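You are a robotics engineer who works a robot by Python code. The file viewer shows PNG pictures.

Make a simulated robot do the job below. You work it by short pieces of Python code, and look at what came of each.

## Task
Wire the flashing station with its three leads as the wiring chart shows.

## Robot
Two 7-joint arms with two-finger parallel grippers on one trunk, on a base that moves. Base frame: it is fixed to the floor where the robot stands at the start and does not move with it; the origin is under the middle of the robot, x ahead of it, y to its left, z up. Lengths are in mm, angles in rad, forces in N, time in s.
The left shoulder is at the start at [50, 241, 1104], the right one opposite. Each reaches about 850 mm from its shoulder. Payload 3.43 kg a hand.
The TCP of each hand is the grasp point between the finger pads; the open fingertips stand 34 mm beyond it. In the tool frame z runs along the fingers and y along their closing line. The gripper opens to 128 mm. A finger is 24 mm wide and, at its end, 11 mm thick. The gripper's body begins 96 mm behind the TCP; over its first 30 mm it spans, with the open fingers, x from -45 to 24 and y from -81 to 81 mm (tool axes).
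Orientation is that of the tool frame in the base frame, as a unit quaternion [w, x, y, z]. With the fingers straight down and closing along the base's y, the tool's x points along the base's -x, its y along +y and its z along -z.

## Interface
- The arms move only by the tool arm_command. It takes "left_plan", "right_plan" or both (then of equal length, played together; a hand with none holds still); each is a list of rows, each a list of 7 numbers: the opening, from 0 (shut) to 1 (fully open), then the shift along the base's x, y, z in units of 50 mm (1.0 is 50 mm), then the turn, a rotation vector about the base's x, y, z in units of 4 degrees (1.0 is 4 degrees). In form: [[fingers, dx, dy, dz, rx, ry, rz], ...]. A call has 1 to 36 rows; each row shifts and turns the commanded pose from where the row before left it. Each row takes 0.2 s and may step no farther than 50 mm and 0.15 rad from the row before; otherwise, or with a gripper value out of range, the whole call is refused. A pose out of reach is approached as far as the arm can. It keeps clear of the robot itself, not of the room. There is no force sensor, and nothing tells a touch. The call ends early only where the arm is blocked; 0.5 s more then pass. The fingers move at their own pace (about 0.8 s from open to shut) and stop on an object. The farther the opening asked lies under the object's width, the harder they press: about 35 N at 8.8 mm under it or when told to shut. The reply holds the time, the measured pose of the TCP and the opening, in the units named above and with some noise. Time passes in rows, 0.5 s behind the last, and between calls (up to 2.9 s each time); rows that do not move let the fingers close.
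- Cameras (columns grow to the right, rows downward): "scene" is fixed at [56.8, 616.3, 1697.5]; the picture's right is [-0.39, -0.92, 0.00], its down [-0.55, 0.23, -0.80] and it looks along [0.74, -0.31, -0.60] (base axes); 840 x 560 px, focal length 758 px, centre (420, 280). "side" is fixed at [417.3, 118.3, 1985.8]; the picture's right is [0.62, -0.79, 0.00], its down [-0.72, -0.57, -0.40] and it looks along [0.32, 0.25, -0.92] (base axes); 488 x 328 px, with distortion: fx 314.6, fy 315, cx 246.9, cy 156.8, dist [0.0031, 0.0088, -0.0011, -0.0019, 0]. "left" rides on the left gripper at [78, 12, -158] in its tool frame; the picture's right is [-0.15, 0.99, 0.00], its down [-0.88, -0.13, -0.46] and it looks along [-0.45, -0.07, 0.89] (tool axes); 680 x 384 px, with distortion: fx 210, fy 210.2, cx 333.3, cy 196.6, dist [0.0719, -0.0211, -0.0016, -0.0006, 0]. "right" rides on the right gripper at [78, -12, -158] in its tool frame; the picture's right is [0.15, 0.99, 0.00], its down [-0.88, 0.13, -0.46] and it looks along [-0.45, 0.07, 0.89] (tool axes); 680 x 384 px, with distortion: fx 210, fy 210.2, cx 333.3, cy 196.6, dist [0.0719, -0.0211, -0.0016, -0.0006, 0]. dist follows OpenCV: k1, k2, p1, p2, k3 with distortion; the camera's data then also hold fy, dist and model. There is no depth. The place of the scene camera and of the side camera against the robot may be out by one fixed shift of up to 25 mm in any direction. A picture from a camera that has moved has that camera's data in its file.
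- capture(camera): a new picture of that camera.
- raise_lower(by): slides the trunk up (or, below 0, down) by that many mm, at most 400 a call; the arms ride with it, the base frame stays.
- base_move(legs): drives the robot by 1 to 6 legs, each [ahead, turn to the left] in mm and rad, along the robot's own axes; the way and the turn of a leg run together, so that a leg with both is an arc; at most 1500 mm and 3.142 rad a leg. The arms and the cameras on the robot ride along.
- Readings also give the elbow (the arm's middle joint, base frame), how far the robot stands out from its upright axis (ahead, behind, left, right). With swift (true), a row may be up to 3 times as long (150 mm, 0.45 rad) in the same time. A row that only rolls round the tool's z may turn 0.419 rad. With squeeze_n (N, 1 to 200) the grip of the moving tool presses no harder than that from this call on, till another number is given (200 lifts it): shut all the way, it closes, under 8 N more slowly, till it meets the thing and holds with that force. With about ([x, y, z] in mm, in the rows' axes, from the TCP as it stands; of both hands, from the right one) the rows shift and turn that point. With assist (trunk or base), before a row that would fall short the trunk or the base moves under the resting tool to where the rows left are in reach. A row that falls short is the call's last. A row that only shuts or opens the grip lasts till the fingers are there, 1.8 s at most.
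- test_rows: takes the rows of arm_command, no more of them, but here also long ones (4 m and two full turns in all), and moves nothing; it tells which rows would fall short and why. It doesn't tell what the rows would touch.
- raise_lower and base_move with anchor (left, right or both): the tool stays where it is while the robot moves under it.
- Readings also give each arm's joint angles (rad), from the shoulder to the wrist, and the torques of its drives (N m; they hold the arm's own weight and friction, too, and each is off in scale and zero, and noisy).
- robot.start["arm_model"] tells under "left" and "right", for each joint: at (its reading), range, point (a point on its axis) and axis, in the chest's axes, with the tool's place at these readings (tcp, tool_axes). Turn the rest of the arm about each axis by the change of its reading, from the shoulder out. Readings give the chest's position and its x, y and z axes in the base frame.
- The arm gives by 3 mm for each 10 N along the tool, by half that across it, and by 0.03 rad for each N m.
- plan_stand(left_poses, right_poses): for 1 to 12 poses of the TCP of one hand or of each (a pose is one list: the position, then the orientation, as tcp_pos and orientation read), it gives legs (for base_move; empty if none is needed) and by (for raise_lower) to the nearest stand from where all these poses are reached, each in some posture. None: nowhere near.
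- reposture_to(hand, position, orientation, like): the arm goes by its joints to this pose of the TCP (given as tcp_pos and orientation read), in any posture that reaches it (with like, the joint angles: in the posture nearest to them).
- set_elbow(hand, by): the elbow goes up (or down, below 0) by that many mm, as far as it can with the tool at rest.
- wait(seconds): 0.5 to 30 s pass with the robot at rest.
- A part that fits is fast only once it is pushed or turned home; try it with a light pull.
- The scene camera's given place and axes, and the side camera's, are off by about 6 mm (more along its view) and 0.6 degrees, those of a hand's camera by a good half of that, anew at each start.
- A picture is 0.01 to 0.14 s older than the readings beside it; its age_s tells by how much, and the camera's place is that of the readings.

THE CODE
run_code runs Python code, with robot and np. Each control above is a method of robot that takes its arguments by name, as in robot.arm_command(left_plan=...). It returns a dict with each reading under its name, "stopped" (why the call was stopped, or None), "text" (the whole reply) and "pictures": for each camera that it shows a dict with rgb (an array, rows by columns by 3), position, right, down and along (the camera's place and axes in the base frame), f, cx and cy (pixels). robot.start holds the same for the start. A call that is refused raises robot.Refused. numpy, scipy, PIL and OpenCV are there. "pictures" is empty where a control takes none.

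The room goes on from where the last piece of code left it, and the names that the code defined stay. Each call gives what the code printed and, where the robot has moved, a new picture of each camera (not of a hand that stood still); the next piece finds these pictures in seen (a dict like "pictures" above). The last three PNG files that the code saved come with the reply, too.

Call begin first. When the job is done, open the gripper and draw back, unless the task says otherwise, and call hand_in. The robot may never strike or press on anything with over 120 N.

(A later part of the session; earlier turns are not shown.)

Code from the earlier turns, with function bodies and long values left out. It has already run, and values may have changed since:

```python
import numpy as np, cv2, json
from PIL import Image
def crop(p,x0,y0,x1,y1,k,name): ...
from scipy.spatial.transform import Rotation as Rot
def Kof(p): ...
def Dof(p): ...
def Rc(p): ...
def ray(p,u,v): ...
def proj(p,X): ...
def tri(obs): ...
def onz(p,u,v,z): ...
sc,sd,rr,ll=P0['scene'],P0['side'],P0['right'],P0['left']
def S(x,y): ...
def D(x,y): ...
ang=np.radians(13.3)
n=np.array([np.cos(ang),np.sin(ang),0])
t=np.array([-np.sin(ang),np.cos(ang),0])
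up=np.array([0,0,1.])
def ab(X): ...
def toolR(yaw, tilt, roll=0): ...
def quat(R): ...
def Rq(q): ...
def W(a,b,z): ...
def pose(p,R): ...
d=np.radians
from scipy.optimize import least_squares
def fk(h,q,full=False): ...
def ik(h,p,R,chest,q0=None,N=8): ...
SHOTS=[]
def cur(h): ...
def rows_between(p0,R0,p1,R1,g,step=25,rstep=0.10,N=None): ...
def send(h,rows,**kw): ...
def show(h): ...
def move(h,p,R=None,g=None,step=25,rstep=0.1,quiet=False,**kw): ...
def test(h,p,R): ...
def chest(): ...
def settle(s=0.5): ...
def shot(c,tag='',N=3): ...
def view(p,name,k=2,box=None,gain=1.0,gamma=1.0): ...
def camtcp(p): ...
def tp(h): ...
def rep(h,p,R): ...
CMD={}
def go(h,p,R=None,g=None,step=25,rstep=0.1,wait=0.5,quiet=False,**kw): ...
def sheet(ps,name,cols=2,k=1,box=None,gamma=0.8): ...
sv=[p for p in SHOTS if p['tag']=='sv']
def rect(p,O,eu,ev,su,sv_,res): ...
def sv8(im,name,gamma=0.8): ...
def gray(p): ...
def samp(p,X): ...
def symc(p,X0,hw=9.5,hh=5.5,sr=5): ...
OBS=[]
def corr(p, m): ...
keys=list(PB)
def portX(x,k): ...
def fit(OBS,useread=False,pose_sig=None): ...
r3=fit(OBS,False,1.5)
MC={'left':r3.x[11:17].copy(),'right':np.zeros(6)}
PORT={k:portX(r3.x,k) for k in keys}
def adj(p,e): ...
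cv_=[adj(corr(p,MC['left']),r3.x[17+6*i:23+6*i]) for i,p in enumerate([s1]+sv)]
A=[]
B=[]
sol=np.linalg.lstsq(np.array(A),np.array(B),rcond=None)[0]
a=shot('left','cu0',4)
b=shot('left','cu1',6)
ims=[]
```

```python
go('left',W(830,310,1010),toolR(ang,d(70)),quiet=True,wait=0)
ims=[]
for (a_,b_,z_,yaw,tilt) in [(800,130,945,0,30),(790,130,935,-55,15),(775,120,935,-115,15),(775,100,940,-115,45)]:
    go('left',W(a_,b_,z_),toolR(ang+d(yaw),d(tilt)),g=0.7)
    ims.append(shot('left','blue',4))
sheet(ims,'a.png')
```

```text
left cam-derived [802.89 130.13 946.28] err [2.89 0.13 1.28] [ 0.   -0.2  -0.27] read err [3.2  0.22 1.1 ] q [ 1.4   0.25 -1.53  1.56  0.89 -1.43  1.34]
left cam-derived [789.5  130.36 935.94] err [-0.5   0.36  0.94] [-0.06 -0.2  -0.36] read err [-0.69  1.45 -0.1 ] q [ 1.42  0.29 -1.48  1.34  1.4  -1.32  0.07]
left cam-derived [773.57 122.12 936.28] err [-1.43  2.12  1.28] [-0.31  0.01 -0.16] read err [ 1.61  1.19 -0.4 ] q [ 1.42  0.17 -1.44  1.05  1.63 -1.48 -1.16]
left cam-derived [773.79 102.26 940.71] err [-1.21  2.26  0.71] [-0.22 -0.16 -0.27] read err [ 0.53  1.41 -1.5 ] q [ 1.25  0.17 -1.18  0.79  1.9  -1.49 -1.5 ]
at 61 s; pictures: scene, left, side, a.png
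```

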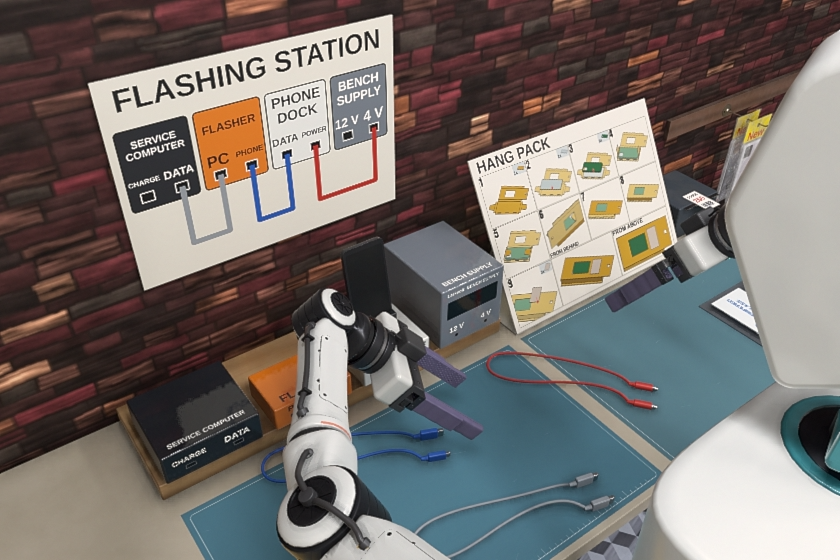

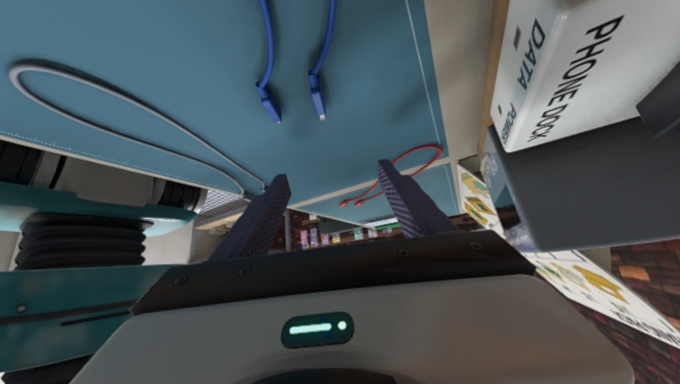

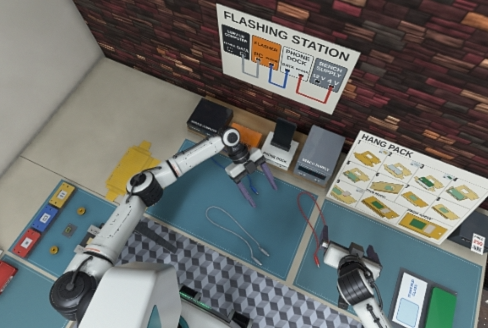

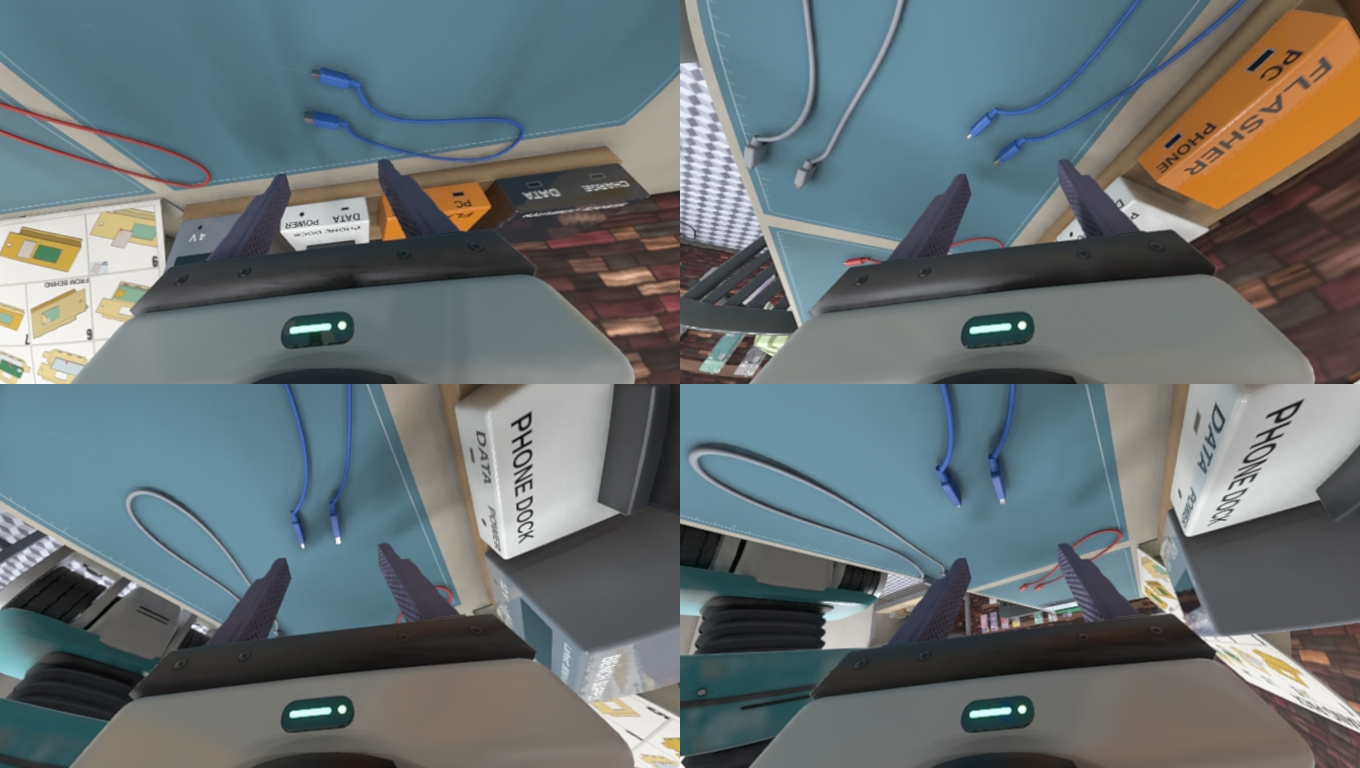

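```python
def zoom(p,X,hw=40,size=480,gamma=0.7):
    # virtual camera aimed at X, upright
    o=p['position'];f=(X-o);dist=np.linalg.norm(f);f=f/dist
    rt=np.cross(f,up)
    rt=rt/np.linalg.norm(rt);dn=np.cross(f,rt)
    im=rect(p,X,rt,dn,(-hw,hw-1e-6),(-hw,hw-1e-6),2*hw/size)[:size,:size]
    return (255*(np.clip(im,0,255)/255)**gamma).astype(np.uint8)
def grid(L,name,cols=3):
    L=list(L)
    while len(L)%cols: L.append(L[0]*0)
    Image.fromarray(np.vstack([np.hstack(L[i:i+cols]) for i in range(0,len(L),cols)])).save(name)
bl=[corr(p,MC['left']) for p in SHOTS if p['tag']=='blue']
XA,e=tri([(bl[0],327,120),(bl[1],329,150),(bl[2],335,141),(bl[3],317,101)]);print(ab(XA),e)
XC,e=tri([(bl[0],335,77),(bl[1],301,124),(bl[2],299,146),(bl[3],272,108)]);print(ab(XC),e)
grid([zoom(p,(XA+XC)/2,45) for p in bl+[cv_[1],cv_[0]]],'a.png')
```

```text
[786.1  132.79 871.21] [0.4, 1.7, 0.6, 1.0]
[749.9  145.88 867.24] [0.7, 0.6, 1.2, 1.4]
at 61 s; pictures: a.png
```

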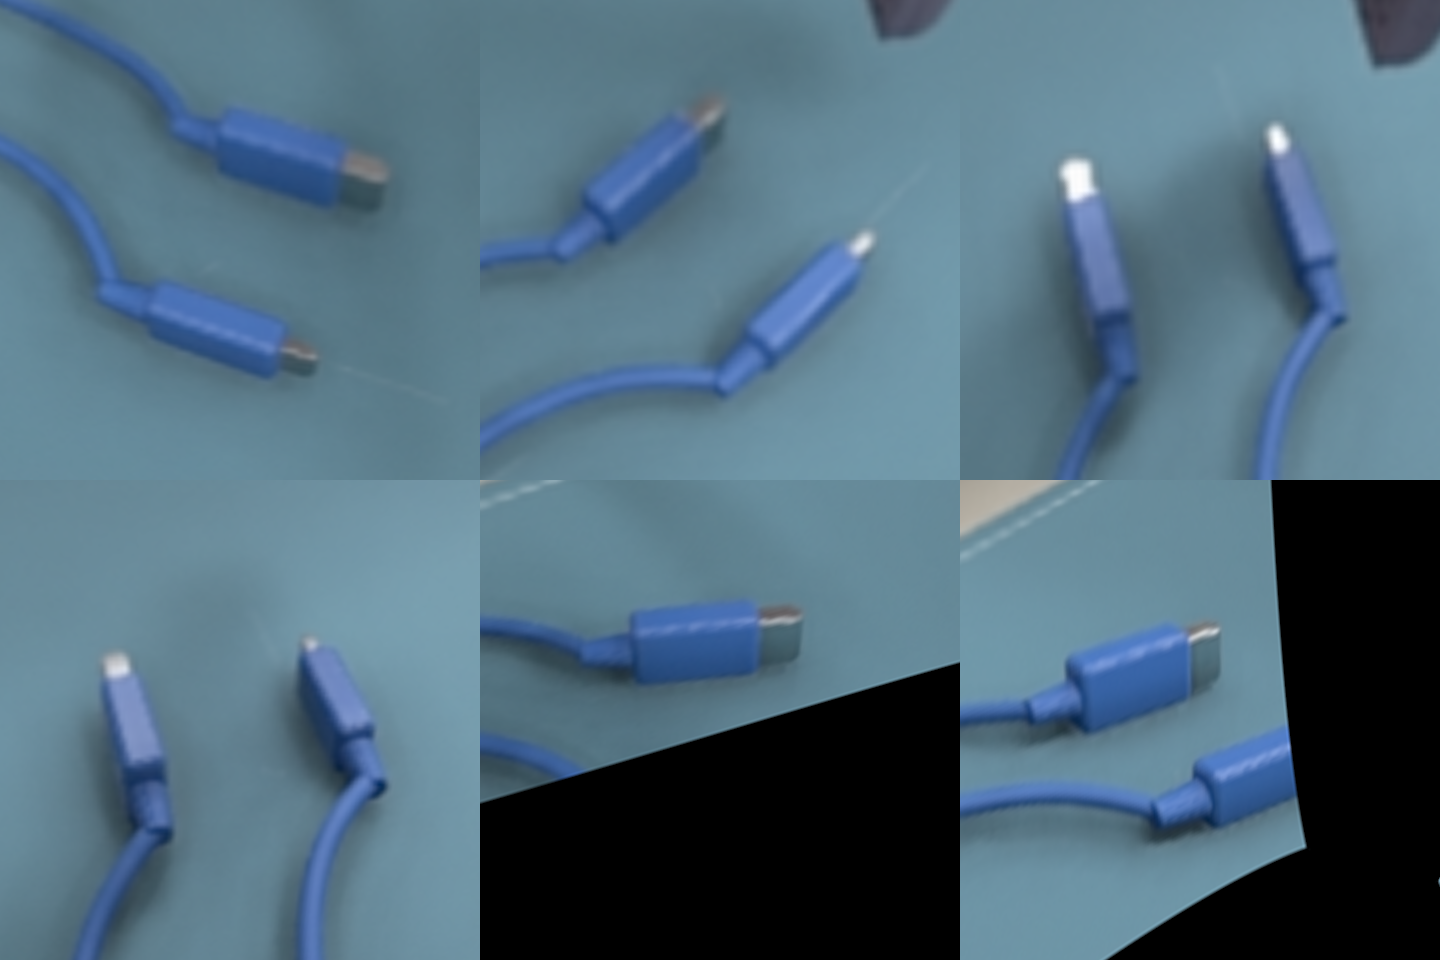

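```python
ims=[]
go('left',W(720,80,970),toolR(ang+d(-110),d(20)),quiet=True,wait=0)
for (a_,b_,z_,yaw,tilt) in [(590,0,935,-105,25),(600,30,935,-50,25),(640,30,945,-10,20)]:
    go('left',W(a_,b_,z_),toolR(ang+d(yaw),d(tilt)),g=0.7)
    ims.append(shot('left','grey',4))
gr=[corr(p,MC['left']) for p in ims]
grid([zoom(p,W(578,25,869),50) for p in gr],'a.png')
```

```text
left cam-derived [589.34  -0.13 937.22] err [-0.66 -0.13  2.22] [-0.24 -0.09 -0.23] read err [1.73 0.69 0.5 ] q [ 1.32  0.18 -1.48  1.74  1.47 -1.24 -0.33]
left cam-derived [600.6   31.59 935.26] err [0.6  1.59 0.26] [-0.3  -0.28 -0.47] read err [ 1.71  1.62 -1.1 ] q [ 1.3   0.21 -1.53  2.02  0.98 -1.4   0.92]
left cam-derived [643.1   31.18 944.25] err [ 3.1   1.18 -0.75] [ 0.2   0.11 -0.13] read err [ 3.66  0.85 -0.6 ] q [ 1.3   0.01 -1.46  1.76  0.97 -1.7   1.48]
at 71 s; pictures: scene, left, side, a.png
```

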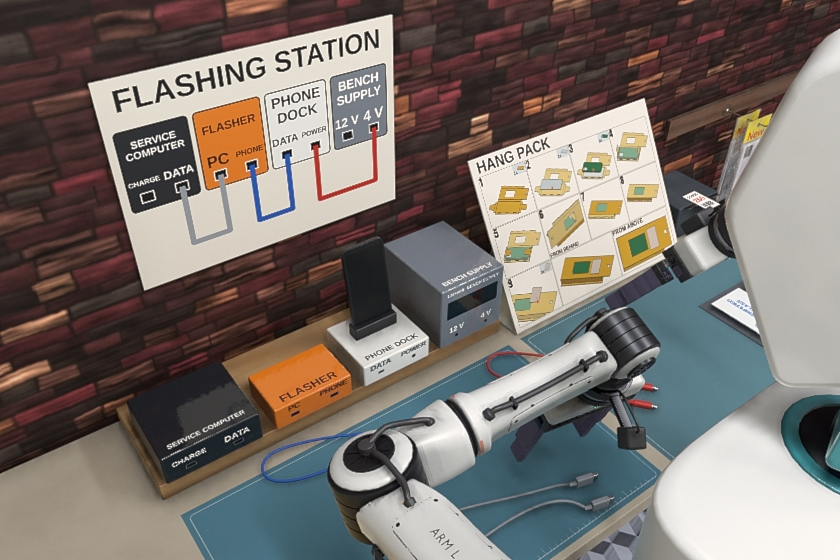

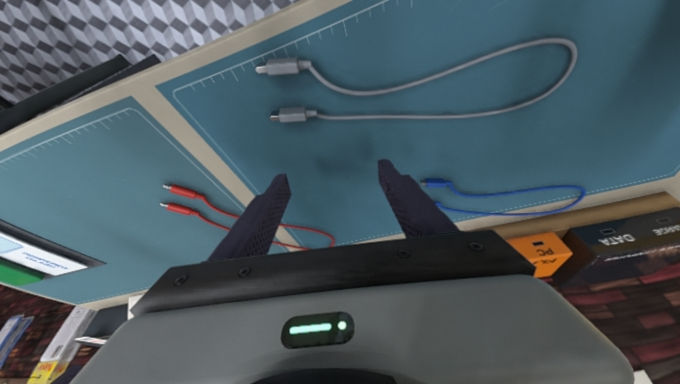

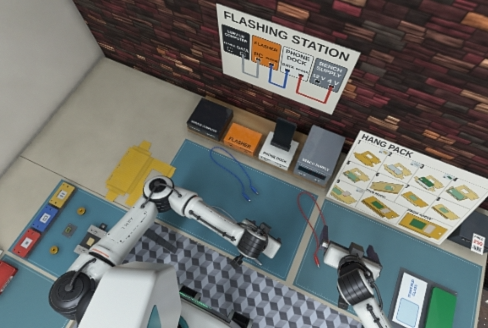

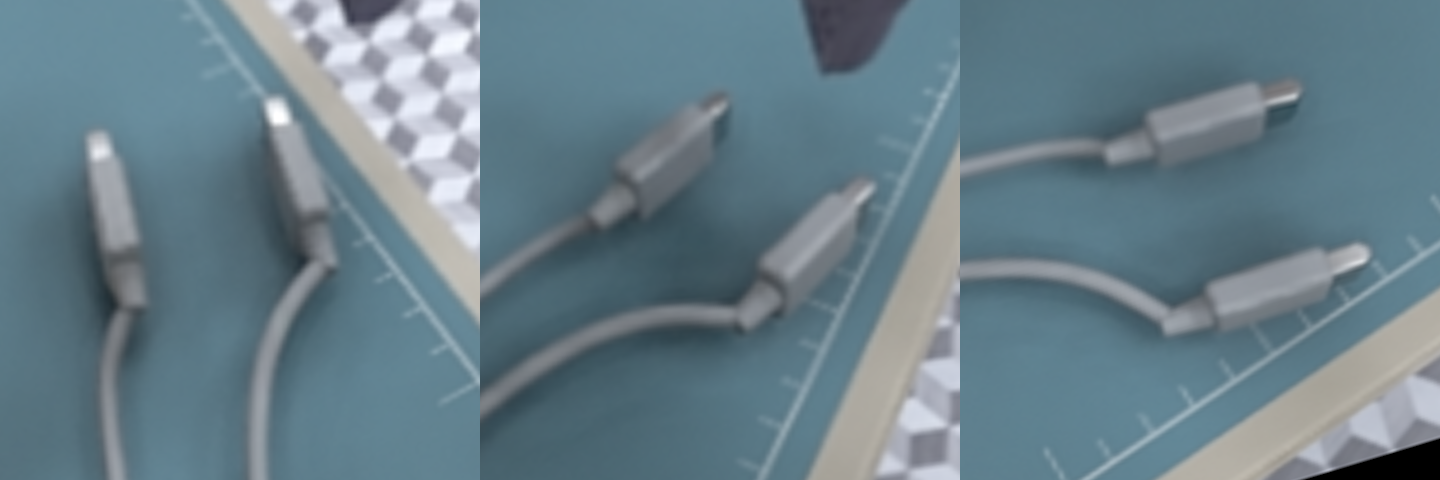

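```python
go('left',W(690,250,1020),toolR(ang,d(20)),quiet=True,wait=0)
go('left',W(720,440,1050),toolR(ang,d(20)))
ims=[]
CMD['right']=tp('right')
for (a_,b_,z_,yaw,tilt) in [(800,-40,1000,0,55),(815,0,975,0,20),(810,120,990,10,50),(790,150,970,45,45),(790,160,965,75,60)]:
    go('right',W(a_,b_,z_),toolR(ang+d(yaw),d(tilt)))
    ims.append(shot('right','svr',4))
sheet(ims,'a.png')
svr=ims
sv8(np.vstack([rect(p,W(901,0,0),-t,-up,(-490,100),(-945,-870),0.4) for p in svr]),'b.png')
```

```text
left cam-derived [ 721.92  443.9  1046.65] err [ 1.92  3.9  -3.35] [ 0.09 -0.05 -0.15] read err [ 1.66  2.55 -3.7 ] q [ 1.38  1.16 -1.11  1.97  1.36 -1.61  0.75]
right cam-derived [800.54 -38.7  997.62] err [ 0.54  1.3  -2.38] [ 0.03 -0.01  0.29] read err [ 0.13  1.6  -2.  ] q [ 1.79  0.69 -2.08  2.11  0.49 -1.2   1.81]
right cam-derived [818.01   0.17 973.94] err [ 3.01  0.17 -1.06] [-0.03  0.21 -0.03] read err [ 2.53  0.03 -0.9 ] q [ 1.8   0.45 -1.92  1.54  1.47 -1.17  1.14]
right cam-derived [811.36 122.53 987.62] err [ 1.36  2.53 -2.38] [-0.23  0.32  0.02] read err [1.47 0.86 0.6 ] q [ 1.79  0.25 -2.02  1.8   0.74 -1.11  1.75]
right cam-derived [791.5  151.09 969.42] err [ 1.5   1.09 -0.58] [ 0.07 -0.07 -0.03] read err [ 1.93 -0.06  0.2 ] q [ 1.87  0.35 -2.17  1.76  0.96 -0.46  1.14]
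right cam-derived [791.08 159.83 963.68] err [ 1.08 -0.17 -1.32] [-0.31 -0.16  0.08] read err [ 1.27 -0.25 -0.7 ] q [ 1.85  0.33 -2.42  1.5   0.78  0.37  0.97]
at 87 s; pictures: scene, right, left, side, a.png, b.png
```

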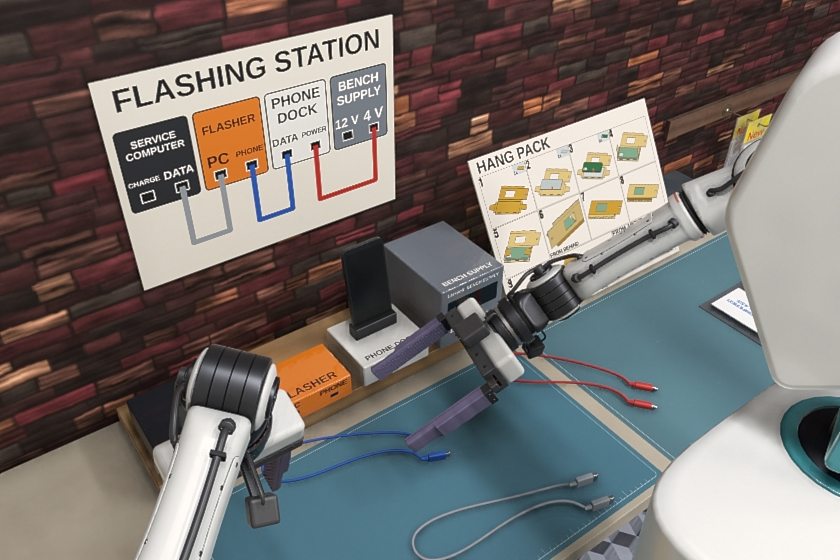

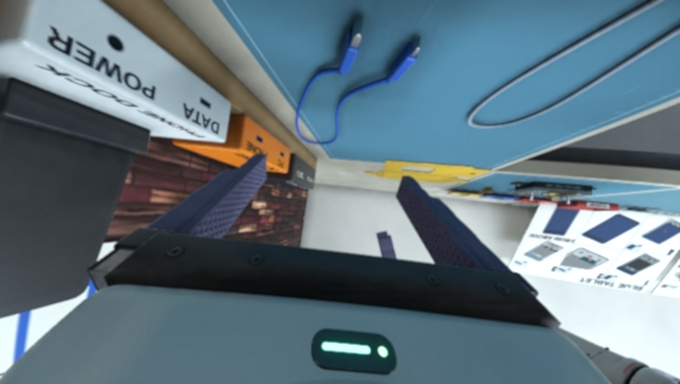

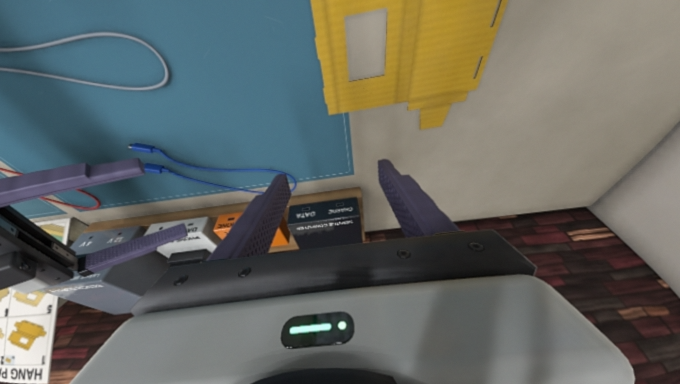

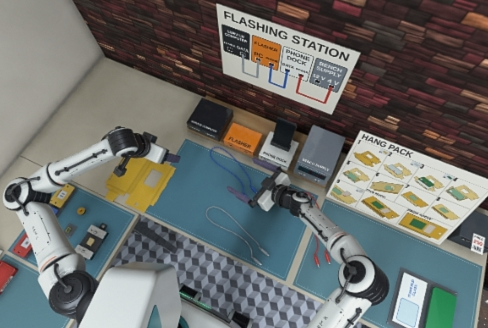

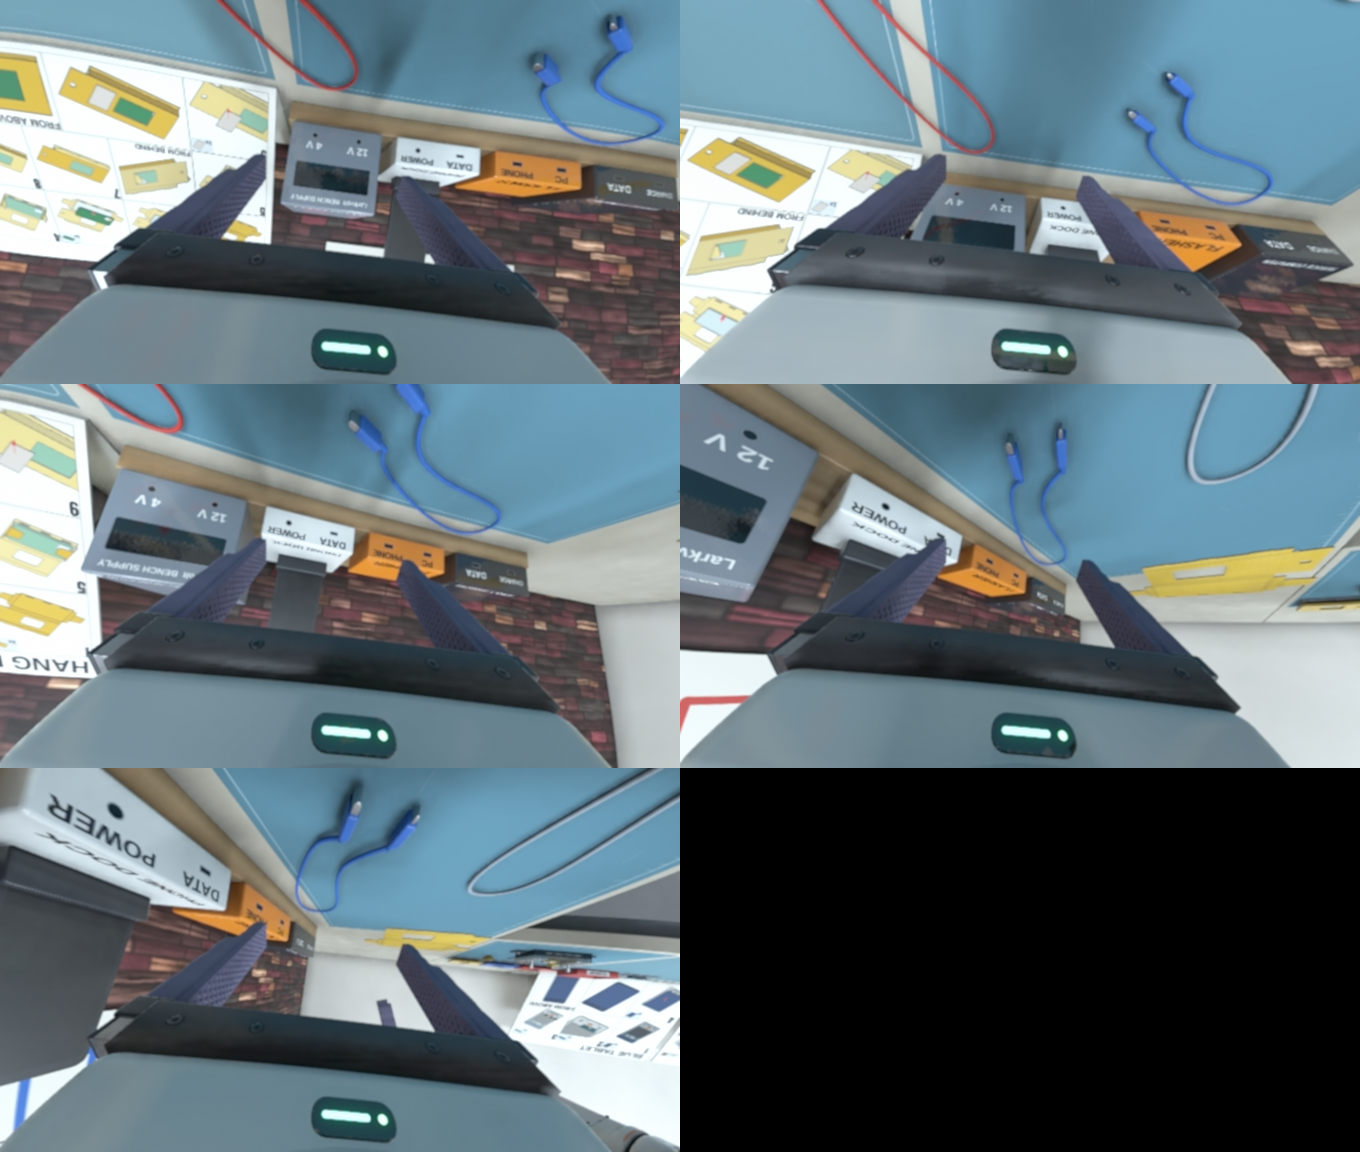

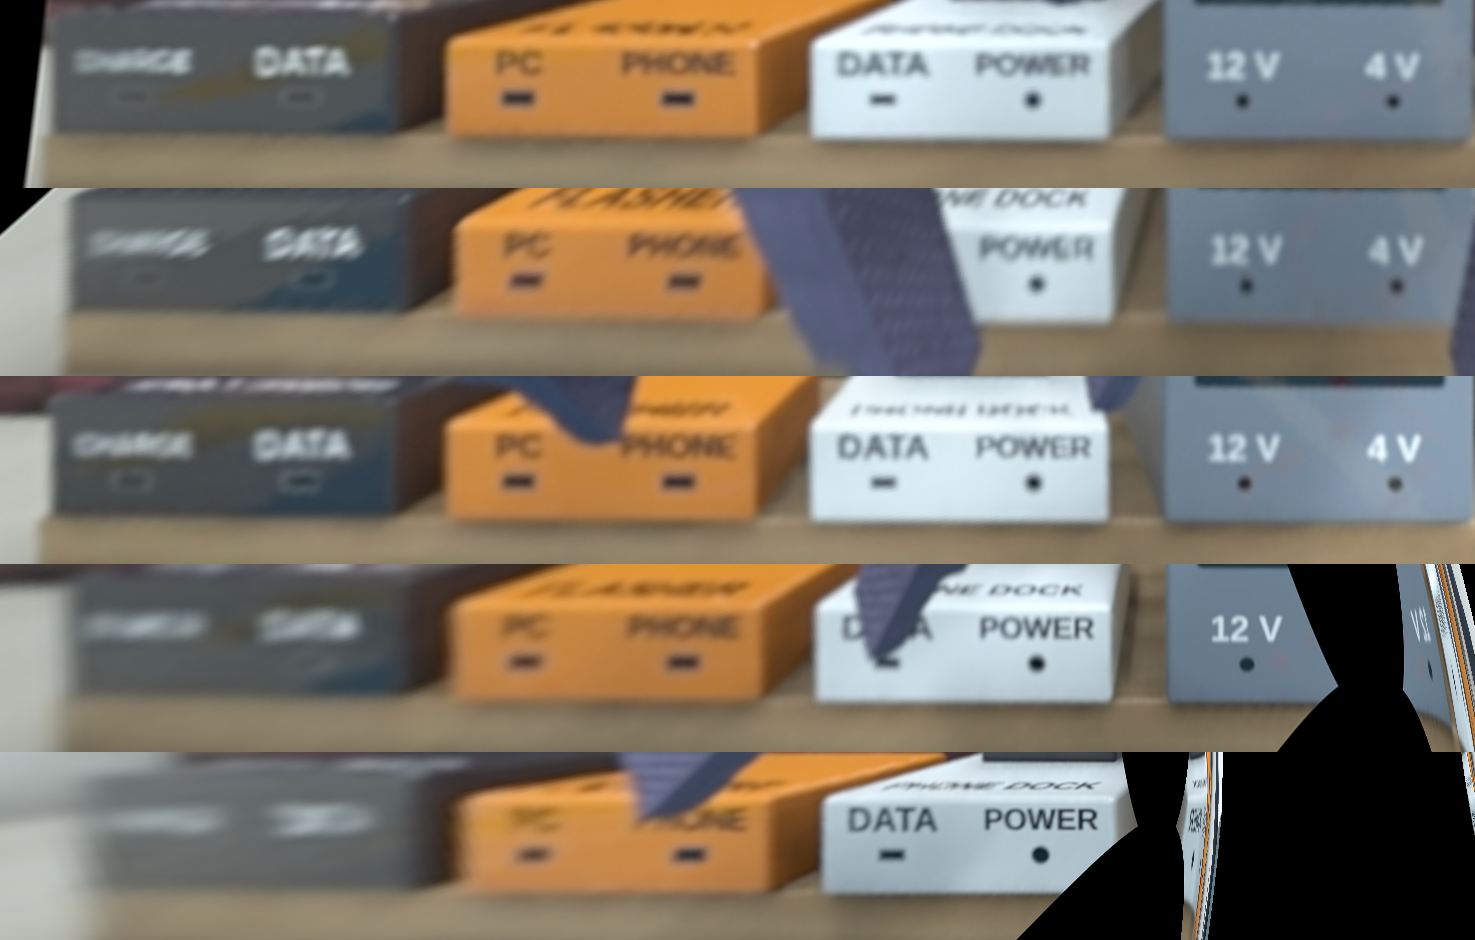

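```python
HW={'POWER':6,'12V':6,'4V':6,'DDATA':8}
def addobs(p,vis,X0=None,sr=5):
    q=corr(p,MC[p['cam']]);line=''
    for k in vis:
        uv,sc_,X=symc(q,PORT[k]+(0 if X0 is None else X0),hw=HW.get(k,9.6),hh=5.6,sr=sr)
        line+=f'{k} {ab(X-PORT[k])[1]:.1f} {(X-PORT[k])[2]:.1f} {sc_:.2f} | '
        if sc_>0.85: OBS.append((p,k,uv))
    print(line)
for p,vis in zip(svr,[['PC','PHONE','DDATA','POWER','12V','4V'],['PC','PHONE','POWER','12V','4V'],['CDATA','PC','PHONE','DDATA','POWER','12V','4V'],['PC','PHONE','POWER','12V'],['PC','PHONE','DDATA','POWER']]): addobs(p,vis,-3*t-2*up)
T=lambda tag:[p for p in SHOTS if p['tag']==tag]
addobs(T('cu0')[0],['CHG','CDATA','PC','PHONE','DDATA']);addobs(T('cu1')[0],['CHG','CDATA','PC','PHONE'])
addobs(T('blue')[0],['CHG','CDATA','PC','DDATA','POWER']);addobs(T('blue')[1],['PC','PHONE']);addobs(T('blue')[2],['DDATA','POWER']);addobs(T('blue')[3],['DDATA','POWER'])
def fit2(OBS,ps=0.8,rs_=0.05):
    views=[];[views.append(o[0]) for o in OBS if not any(o[0] is v for v in views)]
    idx=[[o[0] is v for v in views].index(True) for o in OBS]
    def f(x):
        ms={'left':x[11:17],'right':x[17:23]};out=[]
        for m in ms.values(): out+=[m[:3]/2.5,m[3:]/0.004]
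        cams=[]
        for i,p in enumerate(views):
            e=x[23+6*i:29+6*i];cams.append(adj(corr(p,ms[p['cam']]),e));out+=[e[:3]/ps,e[3:]/np.radians(rs_)]
        rs=[(proj(cams[i],portX(x,o[1]))[0]-o[2])/0.08 for i,o in zip(idx,OBS)]
        return np.concatenate(rs+out)
    x0=np.r_[r3.x[:17],np.zeros(6),np.zeros(6*len(views))]
    r=least_squares(f,x0,x_scale='jac',loss='soft_l1',f_scale=2);e=r.fun[:2*len(OBS)]*0.08
    sg=np.sqrt(np.diag(np.linalg.inv(r.jac.T@r.jac)))
    print('rms',np.sqrt(np.mean(e**2)),'ports',r.x[:11],sg[:11])
    for o in(11,17): print('mount',r.x[o:o+3],np.degrees(r.x[o+3:o+6]),sg[o:o+3])
    print(r.x[23:].reshape(-1,6)*[1,1,1,57.3,57.3,57.3]);return r
r5=fit2(OBS)
```

```text
PC 0.6 -1.6 1.00 | PHONE -0.0 -1.8 1.00 | DDATA -1.0 -2.0 1.00 | POWER -1.9 -2.2 1.00 | 12V -3.1 -2.5 0.99 | 4V -4.4 -2.7 0.99 | 
PC -2.7 0.4 0.99 | PHONE -2.6 0.2 0.99 | POWER -3.5 -0.7 1.00 | 12V -4.6 -1.2 0.99 | 4V -5.7 -1.2 0.95 | 
CDATA 1.5 -4.2 0.33 | PC 0.2 -4.5 0.99 | PHONE -0.4 -4.7 1.00 | DDATA -1.4 -4.8 1.00 | POWER -2.3 -4.9 1.00 | 12V -3.8 -5.1 0.99 | 4V -5.2 -5.2 0.99 | 
PC -2.4 -1.5 1.00 | PHONE -2.2 -1.6 1.00 | POWER -3.5 -2.1 0.99 | 12V -4.8 -2.3 1.00 | 
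PC -5.3 -3.5 0.98 | PHONE -4.9 -3.5 0.99 | DDATA -4.6 -3.4 0.99 | POWER -5.0 -3.3 1.00 | 
CHG -0.5 -0.1 0.83 | CDATA -0.2 -0.0 0.84 | PC 0.4 -0.0 0.90 | PHONE 0.7 0.0 0.99 | DDATA 1.5 0.1 0.99 | 
CHG -1.6 -0.8 0.95 | CDATA -0.5 -0.6 0.55 | PC 1.2 -0.5 0.99 | PHONE 2.7 -0.3 0.99 | 
CHG -0.6 -0.7 0.85 | CDATA -0.8 -0.7 0.94 | PC -1.2 -0.9 1.00 | DDATA -1.9 -1.0 0.99 | POWER -2.3 -1.1 0.99 | 
PC -0.0 -1.9 0.99 | PHONE -0.7 -2.0 0.99 | 
DDATA -2.4 -4.8 0.99 | POWER -4.0 -4.2 0.99 | 
DDATA -3.8 -3.1 0.99 | POWER -4.8 -2.6 0.99 | 
rms 0.032903270850920985 ports [902.4    0.89 906.12 439.13 370.88 283.56 219.41 137.28  77.1   -7.02 -67.09] [0.49 0.87 0.69 0.74 0.6  0.46 0.39 0.38 0.45 0.59 0.73]
mount [ 2.26  1.96 -4.6 ] [-0.15 -0.09  0.07] [0.56 0.45 0.54]
mount [-1.5   0.04  0.2 ] [-0.15  0.14 -0.19] [0.68 0.58 0.69]
[[-0.02  0.8  -0.11  0.05  0.01 -0.03]
 [-1.09 -0.48 -0.25 -0.03  0.01 -0.01]
 [-0.4  -0.99  0.34  0.02  0.01 -0.01]
 [ 0.78  0.49 -0.67 -0.   -0.    0.05]
 [ 0.76  0.2  -0.07  0.   -0.01  0.02]
 [-1.3   0.98 -0.74 -0.01  0.02  0.02]
 [ 0.82 -0.45  0.02  0.02 -0.   -0.  ]
 [ 0.26 -0.27 -0.37  0.01  0.01 -0.07]
 [-1.01  0.22 -0.62 -0.04  0.01  0.04]
 [-0.   -0.46  1.81  0.07 -0.01 -0.02]
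 [-0.12 -0.25 -0.46 -0.04 -0.    0.05]
 [-0.33  0.72  0.86  0.03  0.    0.03]
 [ 0.17  0.01 -0.03 -0.03 -0.01 -0.01]
 [-0.25 -0.74  0.6   0.04  0.01 -0.02]
 [ 0.27  0.19  0.14 -0.01 -0.01  0.01]
 [ 0.55 -0.33  0.08 -0.01 -0.01  0.  ]
 [ 0.74 -0.07 -0.08  0.01 -0.   -0.02]
 [-0.12  0.48  0.12 -0.   -0.   -0.  ]]
at 87 s; pictures: none, as the robot has not moved
```

```python
MC={'left':r5.x[11:17].copy(),'right':r5.x[17:23].copy()};PORT={k:portX(r5.x,k) for k in keys}
def C(p): return corr(p,MC[p['cam']])
def overlay(p,segs,box,k=8,gamma=0.6,col=(255,255,0)):
    im=view(p,None,k,box,gamma=gamma).copy()
    for sgm in segs:
        c=col
        if len(sgm)==3: c=sgm[2]
        uv=(proj(p,np.array(sgm[:2]))-box[:2]+0.5)*k-0.5
        cv2.line(im,tuple(np.round(uv[0]*16).astype(int).tolist()),tuple(np.round(uv[1]*16).astype(int).tolist()),c,1,cv2.LINE_AA,4)
    return im
def fingersegs(p,w):
    pc,R=camtcp(p);S_=[]
    for sg in(1,-1):
        for a_,b_ in [((12,0,34),(-12,0,34)),((12,0,34),(12,11,34)),((12,0,34),(12,0,-20)),((-12,0,34),(-12,0,-20)),((12,11,34),(12,11,0))]:
            f=lambda v:pc+R@np.array([v[0],sg*(w/2+v[1]),v[2]]);S_.append((f(a_),f(b_)))
    return S_
L=[]
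for p in (T('blue')[2],T('cu1')[0],sv[1],svr[1]):
    L.append(overlay(C(p),fingersegs(p,p['w']),np.array([230,140,450,230]),6))
grid(L[:2],'a.png',1);grid(L[2:],'b.png',1)
```

```text
Traceback (most recent call last):
  File "code26", line 20, in <module>
    L.append(overlay(C(p),fingersegs(p,p['w']),np.array([230,140,450,230]),6))
             ~~~~~~~^^^^^^^^^^^^^^^^^^^^^^^^^^^^^^^^^^^^^^^^^^^^^^^^^^^^^^^^^
  File "code26", line 5, in overlay
    im=view(p,None,k,box,gamma=gamma).copy()
       ~~~~^^^^^^^^^^^^^^^^^^^^^^^^^^
  File "code11", line 14, in view
    if box: im=im[box[1]:box[3],box[0]:box[2]]
       ^^^
ValueError: The truth value of an array with more than one element is ambiguous. Use a.any() or a.all()
at 87 s; pictures: none, as the robot has not moved
```

```python
L=[]
for p in (T('blue')[2],T('cu1')[0],sv[1],svr[1]):
    L.append(overlay(C(p),fingersegs(p,p['w']),[230,140,450,230],6))
grid(L[:2],'a.png',1);grid(L[2:],'b.png',1)
```

```text
at 87 s; pictures: a.png, b.png
```

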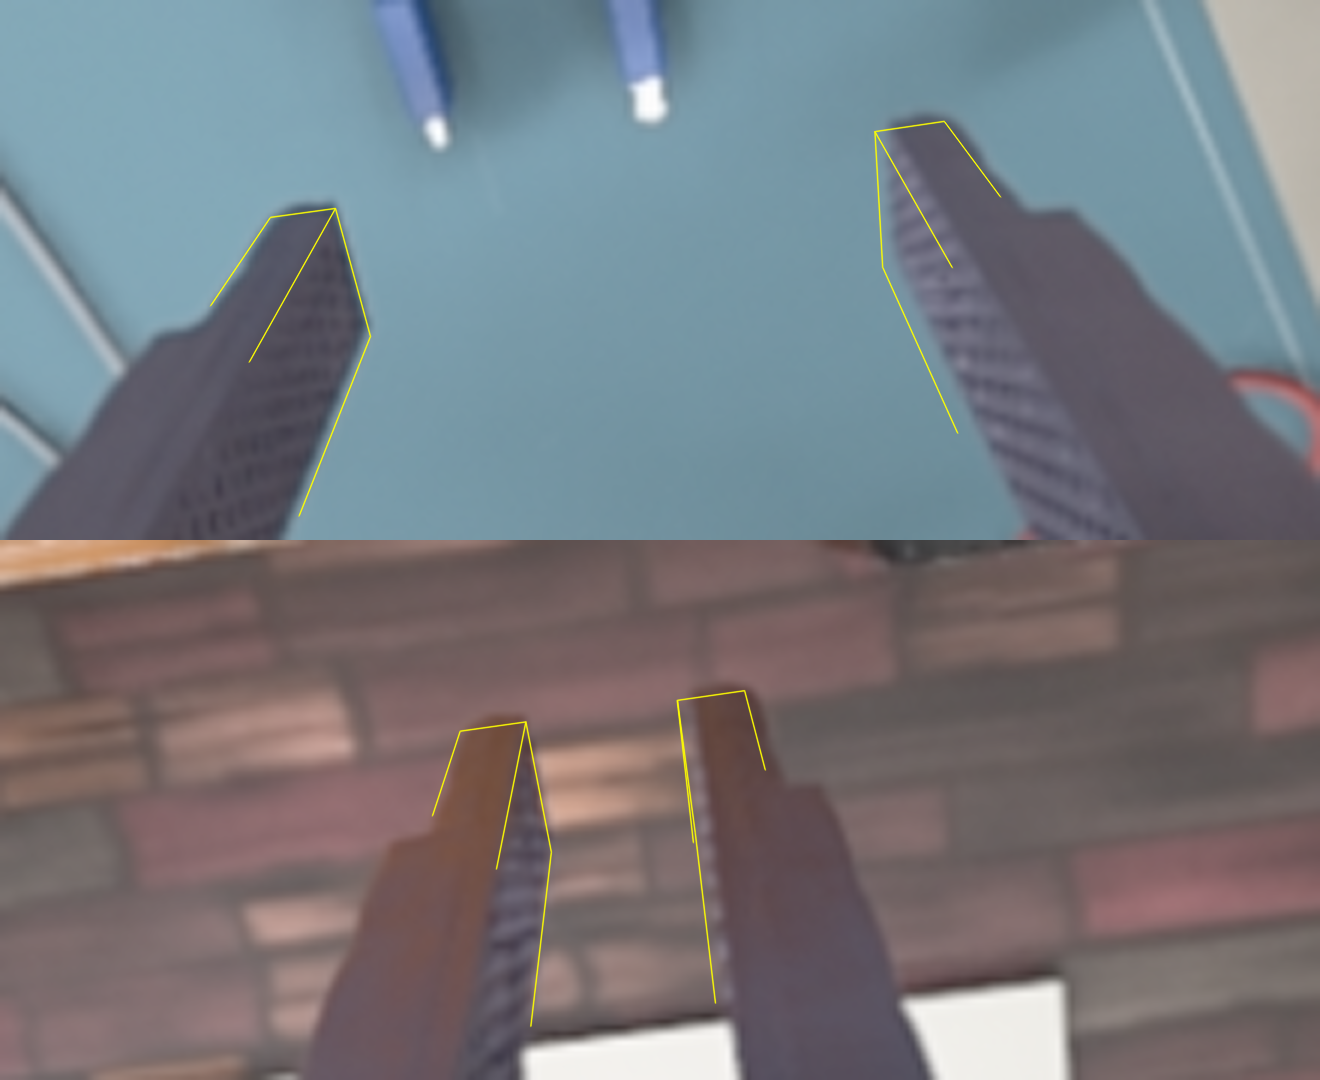

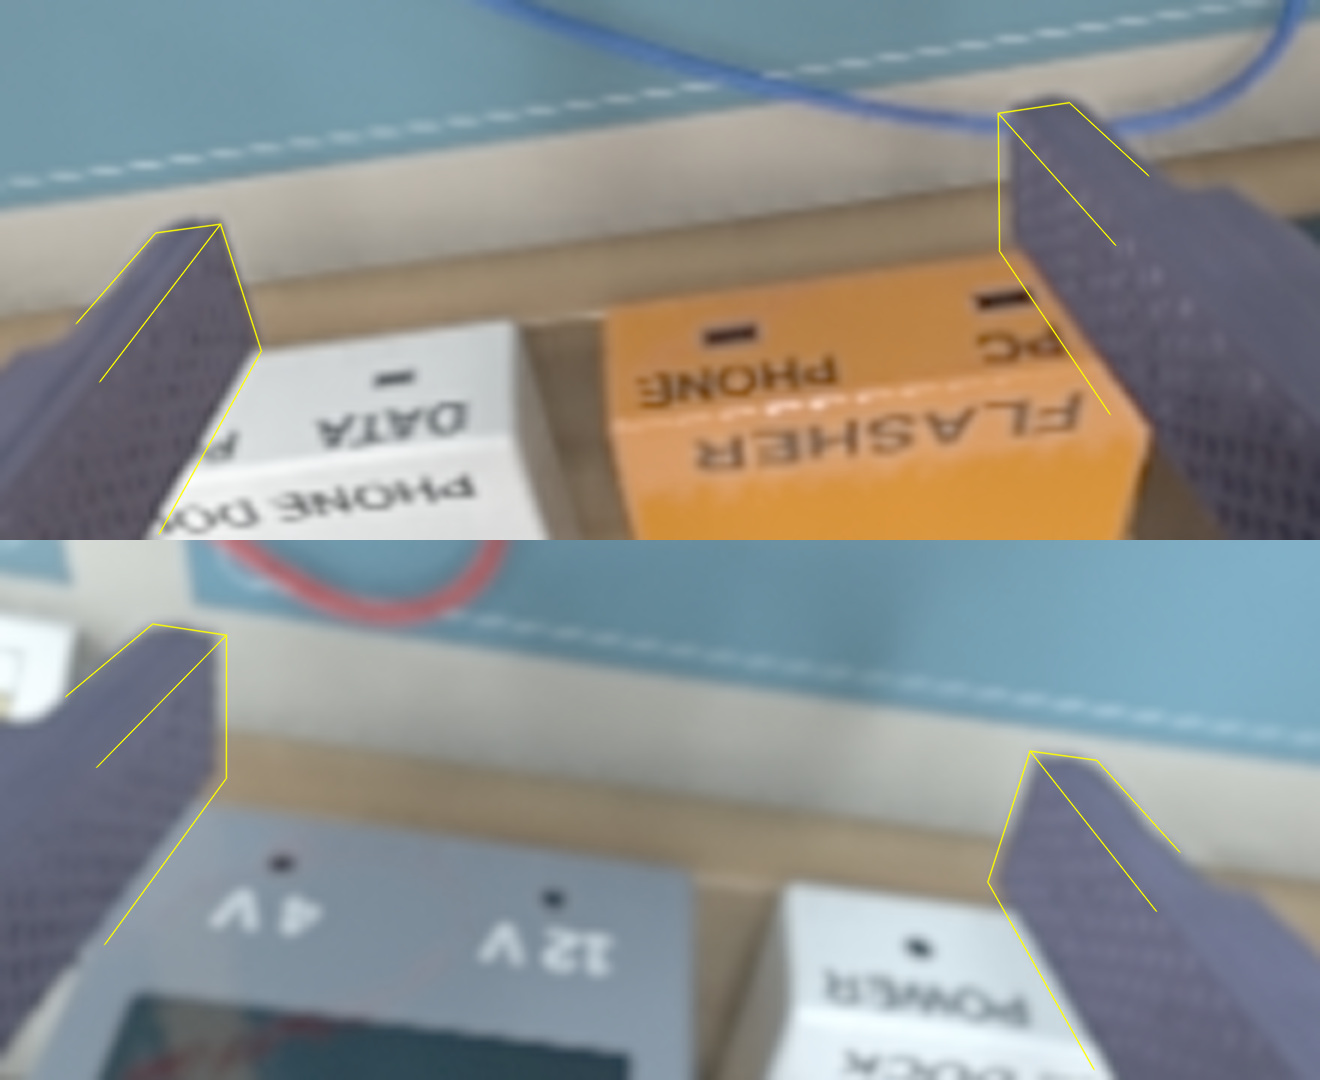

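```python
def fit2(OBS,ps=0.8,rs_=0.05):
    views=[];[views.append(o[0]) for o in OBS if not any(o[0] is v for v in views)]
    idx=[[o[0] is v for v in views].index(True) for o in OBS]
    pri={'left':np.array([1.4,0.9]),'right':np.array([-1.1,0.3])}
    def f(x):
        ms={'left':x[11:17],'right':x[17:23]};out=[]
        for h,m in ms.items(): out+=[m[:3]/2.5,m[3:]/0.004,(m[:2]-pri[h])/0.3]
        cams=[]
        for i,p in enumerate(views):
            e=x[23+6*i:29+6*i];cams.append(adj(corr(p,ms[p['cam']]),e));out+=[e[:3]/ps,e[3:]/np.radians(rs_)]
        rs=[(proj(cams[i],portX(x,o[1]))[0]-o[2])/0.08 for i,o in zip(idx,OBS)]
        return np.concatenate(rs+out)
    r=least_squares(f,r5.x,x_scale='jac');e=r.fun[:2*len(OBS)]*0.08
    print('rms',np.sqrt(np.mean(e**2)),'ports',r.x[:11])
    for o in(11,17): print('mount',r.x[o:o+3],np.degrees(r.x[o+3:o+6]))
    return r,[adj(corr(p,r.x[11:17] if p['cam']=='left' else r.x[17:23]),r.x[23+6*i:29+6*i]) for i,p in enumerate(views)]
r6,VW=fit2(OBS)
MC={'left':r6.x[11:17].copy(),'right':r6.x[17:23].copy()};PORT={k:portX(r6.x,k) for k in keys}
A=[];B=[]
for i,p in enumerate(VW[:7]):
    vals=[]
    for z in (858,862):
        aa=np.arange(850,880,0.05);bb=np.arange(60,220,1.) if i not in(4,6) else np.arange(150,215,1.)
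        pr=samp(p,aa[:,None,None]*n+bb[None,:,None]*t+z*up).mean(1);pr=pr-cv2.GaussianBlur(pr[:,None],(0,0),50)[:,0]
        j=pr[:(400 if z==858 else 320)].argmax();vals.append(aa[j])
    A.append([1,-(vals[1]-vals[0])/4]);B.append(vals[0])
sol=np.linalg.lstsq(np.array(A),np.array(B),rcond=None)[0];print(sol[0],858+sol[1],np.array(A)@sol-B)
ZT=858+sol[1]
# plug frame: origin at centre of body's front face, x forward, y width, z thickness
DIM={'A':dict(L=25,W=15.5,T=8,ml=9,mw=12,mt=4.5),'C':dict(L=24,W=12,T=6.5,ml=7,mw=8.3,mt=2.5)}
def plugR(yaw,pitch=0,roll=0): return Rot.from_euler('ZYX',[ang+yaw,-pitch,roll]).as_matrix()
def boxpts(x0,x1,w,h,c=0.0):
    if c==0: return np.array([[x,y*w/2,z*h/2] for x in(x0,x1) for y in(-1,1) for z in(-1,1)])
    return np.array([[x,y*(w/2-a),z*(h/2-b)] for x in(x0,x1) for y in(-1,1) for z in(-1,1) for a,b in((c,0),(0,c))])
def boxsegs(P,col):
    return [(P[i],P[j],col) for i in range(8) for j in range(i) if bin(i^j).count('1')==1]
def plugsegs(O,R,D):
    return boxsegs(O+boxpts(-D['L'],0,D['W'],D['T'])@R.T,(255,255,0))+boxsegs(O+boxpts(0,D['ml'],D['mw'],D['mt'])@R.T,(255,0,255))
def sdf(poly,pix):
    hull=cv2.convexHull(poly.astype(np.float32),returnPoints=False)[:,0];H=poly[hull];E=np.roll(H,-1,0)-H
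    N_=np.c_[E[:,1],-E[:,0]];N_/=np.linalg.norm(N_,axis=1)[:,None]+1e-12
    if ((H.mean(0)-H)*N_).sum(1).mean()>0: N_=-N_
    return (pix@N_.T-(H*N_).sum(1)).max(1)
from scipy.special import erf
def chroma(im,col):
    R_,G_,B_=im[...,0],im[...,1],im[...,2];S_=R_+G_+B_+15
    return {'blue':(B_-G_)/S_,'red':(R_-G_)/S_,'grey':(R_-B_)/S_}[col]
def cone(x0,x1,r0,r1): 
    a=np.linspace(0,2*np.pi,12,endpoint=False);return np.r_[np.c_[np.full(12,x0),r0*np.cos(a),r0*np.sin(a)],np.c_[np.full(12,x1),r1*np.cos(a),r1*np.sin(a)]]
def fitplug(views,par,free,D,col,verbose=True,shift=0.6):
    par=dict(par);D=dict(D)
    def unpack(x):
        P=dict(par);DD=dict(D)
        for k,v in zip(free,x): (P if k in P else DD)[k]=v
        return P,DD
    def geo(P,DD):
        R=plugR(d(P['yaw']),d(P['pitch']),d(P['roll']));O=W(P['a'],P['b'],P['z'])
        body=cone(-DD['L'],0,DD['W']/2,DD['W']/2) if DD.get('round') else boxpts(-DD['L'],0,DD['W'],DD['T'],0.8)
        return O,R,O+body@R.T,O+cone(-DD['L']-10,-DD['L'],2.3,3.2)@R.T
    x=np.array([par[k] if k in par else D[k] for k in free]+[0,0]*len(views),float)
    for it,mg in enumerate((6,3,3)):
        O,R,Bd,Cn=geo(*unpack(x));data=[]
        for p in views:
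            uv=proj(p,Bd);lo=np.maximum(np.floor(uv.min(0))-10,0).astype(int);hi=np.minimum(np.ceil(uv.max(0))+10,p['rgb'].shape[1::-1]).astype(int)
            U,V=np.meshgrid(np.arange(lo[0],hi[0]),np.arange(lo[1],hi[1]));pix=np.c_[U.ravel(),V.ravel()].astype(float)
            m=sdf(uv,pix)<mg;pix=pix[m];im=p['rgbf'] if 'rgbf' in p else p['rgb'].astype(float)
            data.append((pix,chroma(im[pix[:,1].astype(int),pix[:,0].astype(int)],col)))
        def f(x):
            O,R,Bd,Cn=geo(*unpack(x));out=[]
            for i,(p,(pix,c)) in enumerate(zip(views,data)):
                e=x[len(free)+2*i:len(free)+2*i+2]
                s_=np.minimum(sdf(proj(p,Bd)+e,pix),sdf(proj(p,Cn)+e,pix));al=0.5-0.5*erf(s_/(1.414*(1.0 if p.get('cam')=='left' else 1.3)))
                M=np.c_[al,1-al];k=np.linalg.lstsq(M,c,rcond=None)[0];out+=[(M@k-c)/c.std(),e/shift*0.7]
            return np.concatenate(out)
        r=least_squares(f,x,diff_step=None,x_scale=1.0,loss='soft_l1',f_scale=0.5,max_nfev=30);x=r.x
    P,DD=unpack(x)
    if verbose: print({k:round(float(v),2) for k,v in zip(free,x)},'rms',round(float(np.sqrt(np.mean(r.fun**2))),3),x[len(free):])
    return P,DD
def PR(P): return W(P['a'],P['b'],P['z']),plugR(d(P['yaw']),d(P['pitch']),d(P['roll']))
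def ov(p,segs,X,hw=30,size=480,gamma=0.7):
    im=zoom(p,X,hw,size,gamma).copy();o=p['position'];f=X-o;dist=np.linalg.norm(f);f=f/dist;rt=np.cross(f,up);rt/=np.linalg.norm(rt);dn=np.cross(f,rt)
    def m(Y):
        v=Y-o;v=v*dist/(v@f);return tuple(int(round(16*z)) for z in ((v@rt+hw)*size/2/hw,(v@dn+hw)*size/2/hw))
    for sgm in segs: cv2.line(im,m(sgm[0]),m(sgm[1]),sgm[2] if len(sgm)>2 else (255,255,0),1,cv2.LINE_AA,4)
    return im
vb=[C(p) for p in T('blue')]+[VW[1],VW[0]]
PA,DA=fitplug(vb,dict(a=782,b=121,z=868,yaw=-112,pitch=0,roll=90),['a','b','z','yaw','L','W','T'],DIM['A'],'blue')
PC_,DC=fitplug(vb[:4]+[VW[2],VW[3]],dict(a=745,b=134,z=866,yaw=-112,pitch=0,roll=90),['a','b','z','yaw','L','W','T'],DIM['C'],'blue')
sg=plugsegs(*PR(PA),DA)+plugsegs(*PR(PC_),DC)
grid([ov(p,sg,(XA+XC)/2,42) for p in vb],'a.png')
```

```text
rms 0.033444783802595586 ports [901.9    1.24 906.53 438.21 370.07 282.91 218.9  136.98  76.95  -6.93 -66.83]
mount [ 1.63  1.21 -4.69] [-0.08 -0.09  0.07]
mount [-1.3   0.22  0.21] [-0.18  0.13 -0.19]
863.8206227287617 859.6721176081929 [ 0.   -0.08 -0.05 -0.02  0.07  0.02  0.05]
{'a': 783.53, 'b': 120.5, 'z': 867.01, 'yaw': -113.21, 'L': 24.81, 'W': 14.82, 'T': 7.7} rms 0.34 [-0.41  0.41 -0.71 -0.2  -1.47 -0.63 -1.37 -0.58 -0.33  0.7  -0.44  0.58]
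{'a': 745.59, 'b': 135.15, 'z': 866.48, 'yaw': -113.8, 'L': 24.58, 'W': 11.61, 'T': 7.46} rms 0.337 [-1.66  0.14 -0.68 -0.06 -0.91 -0.57 -0.53 -0.46 -0.59  0.38  0.14  0.42]
at 87 s; pictures: a.png
```

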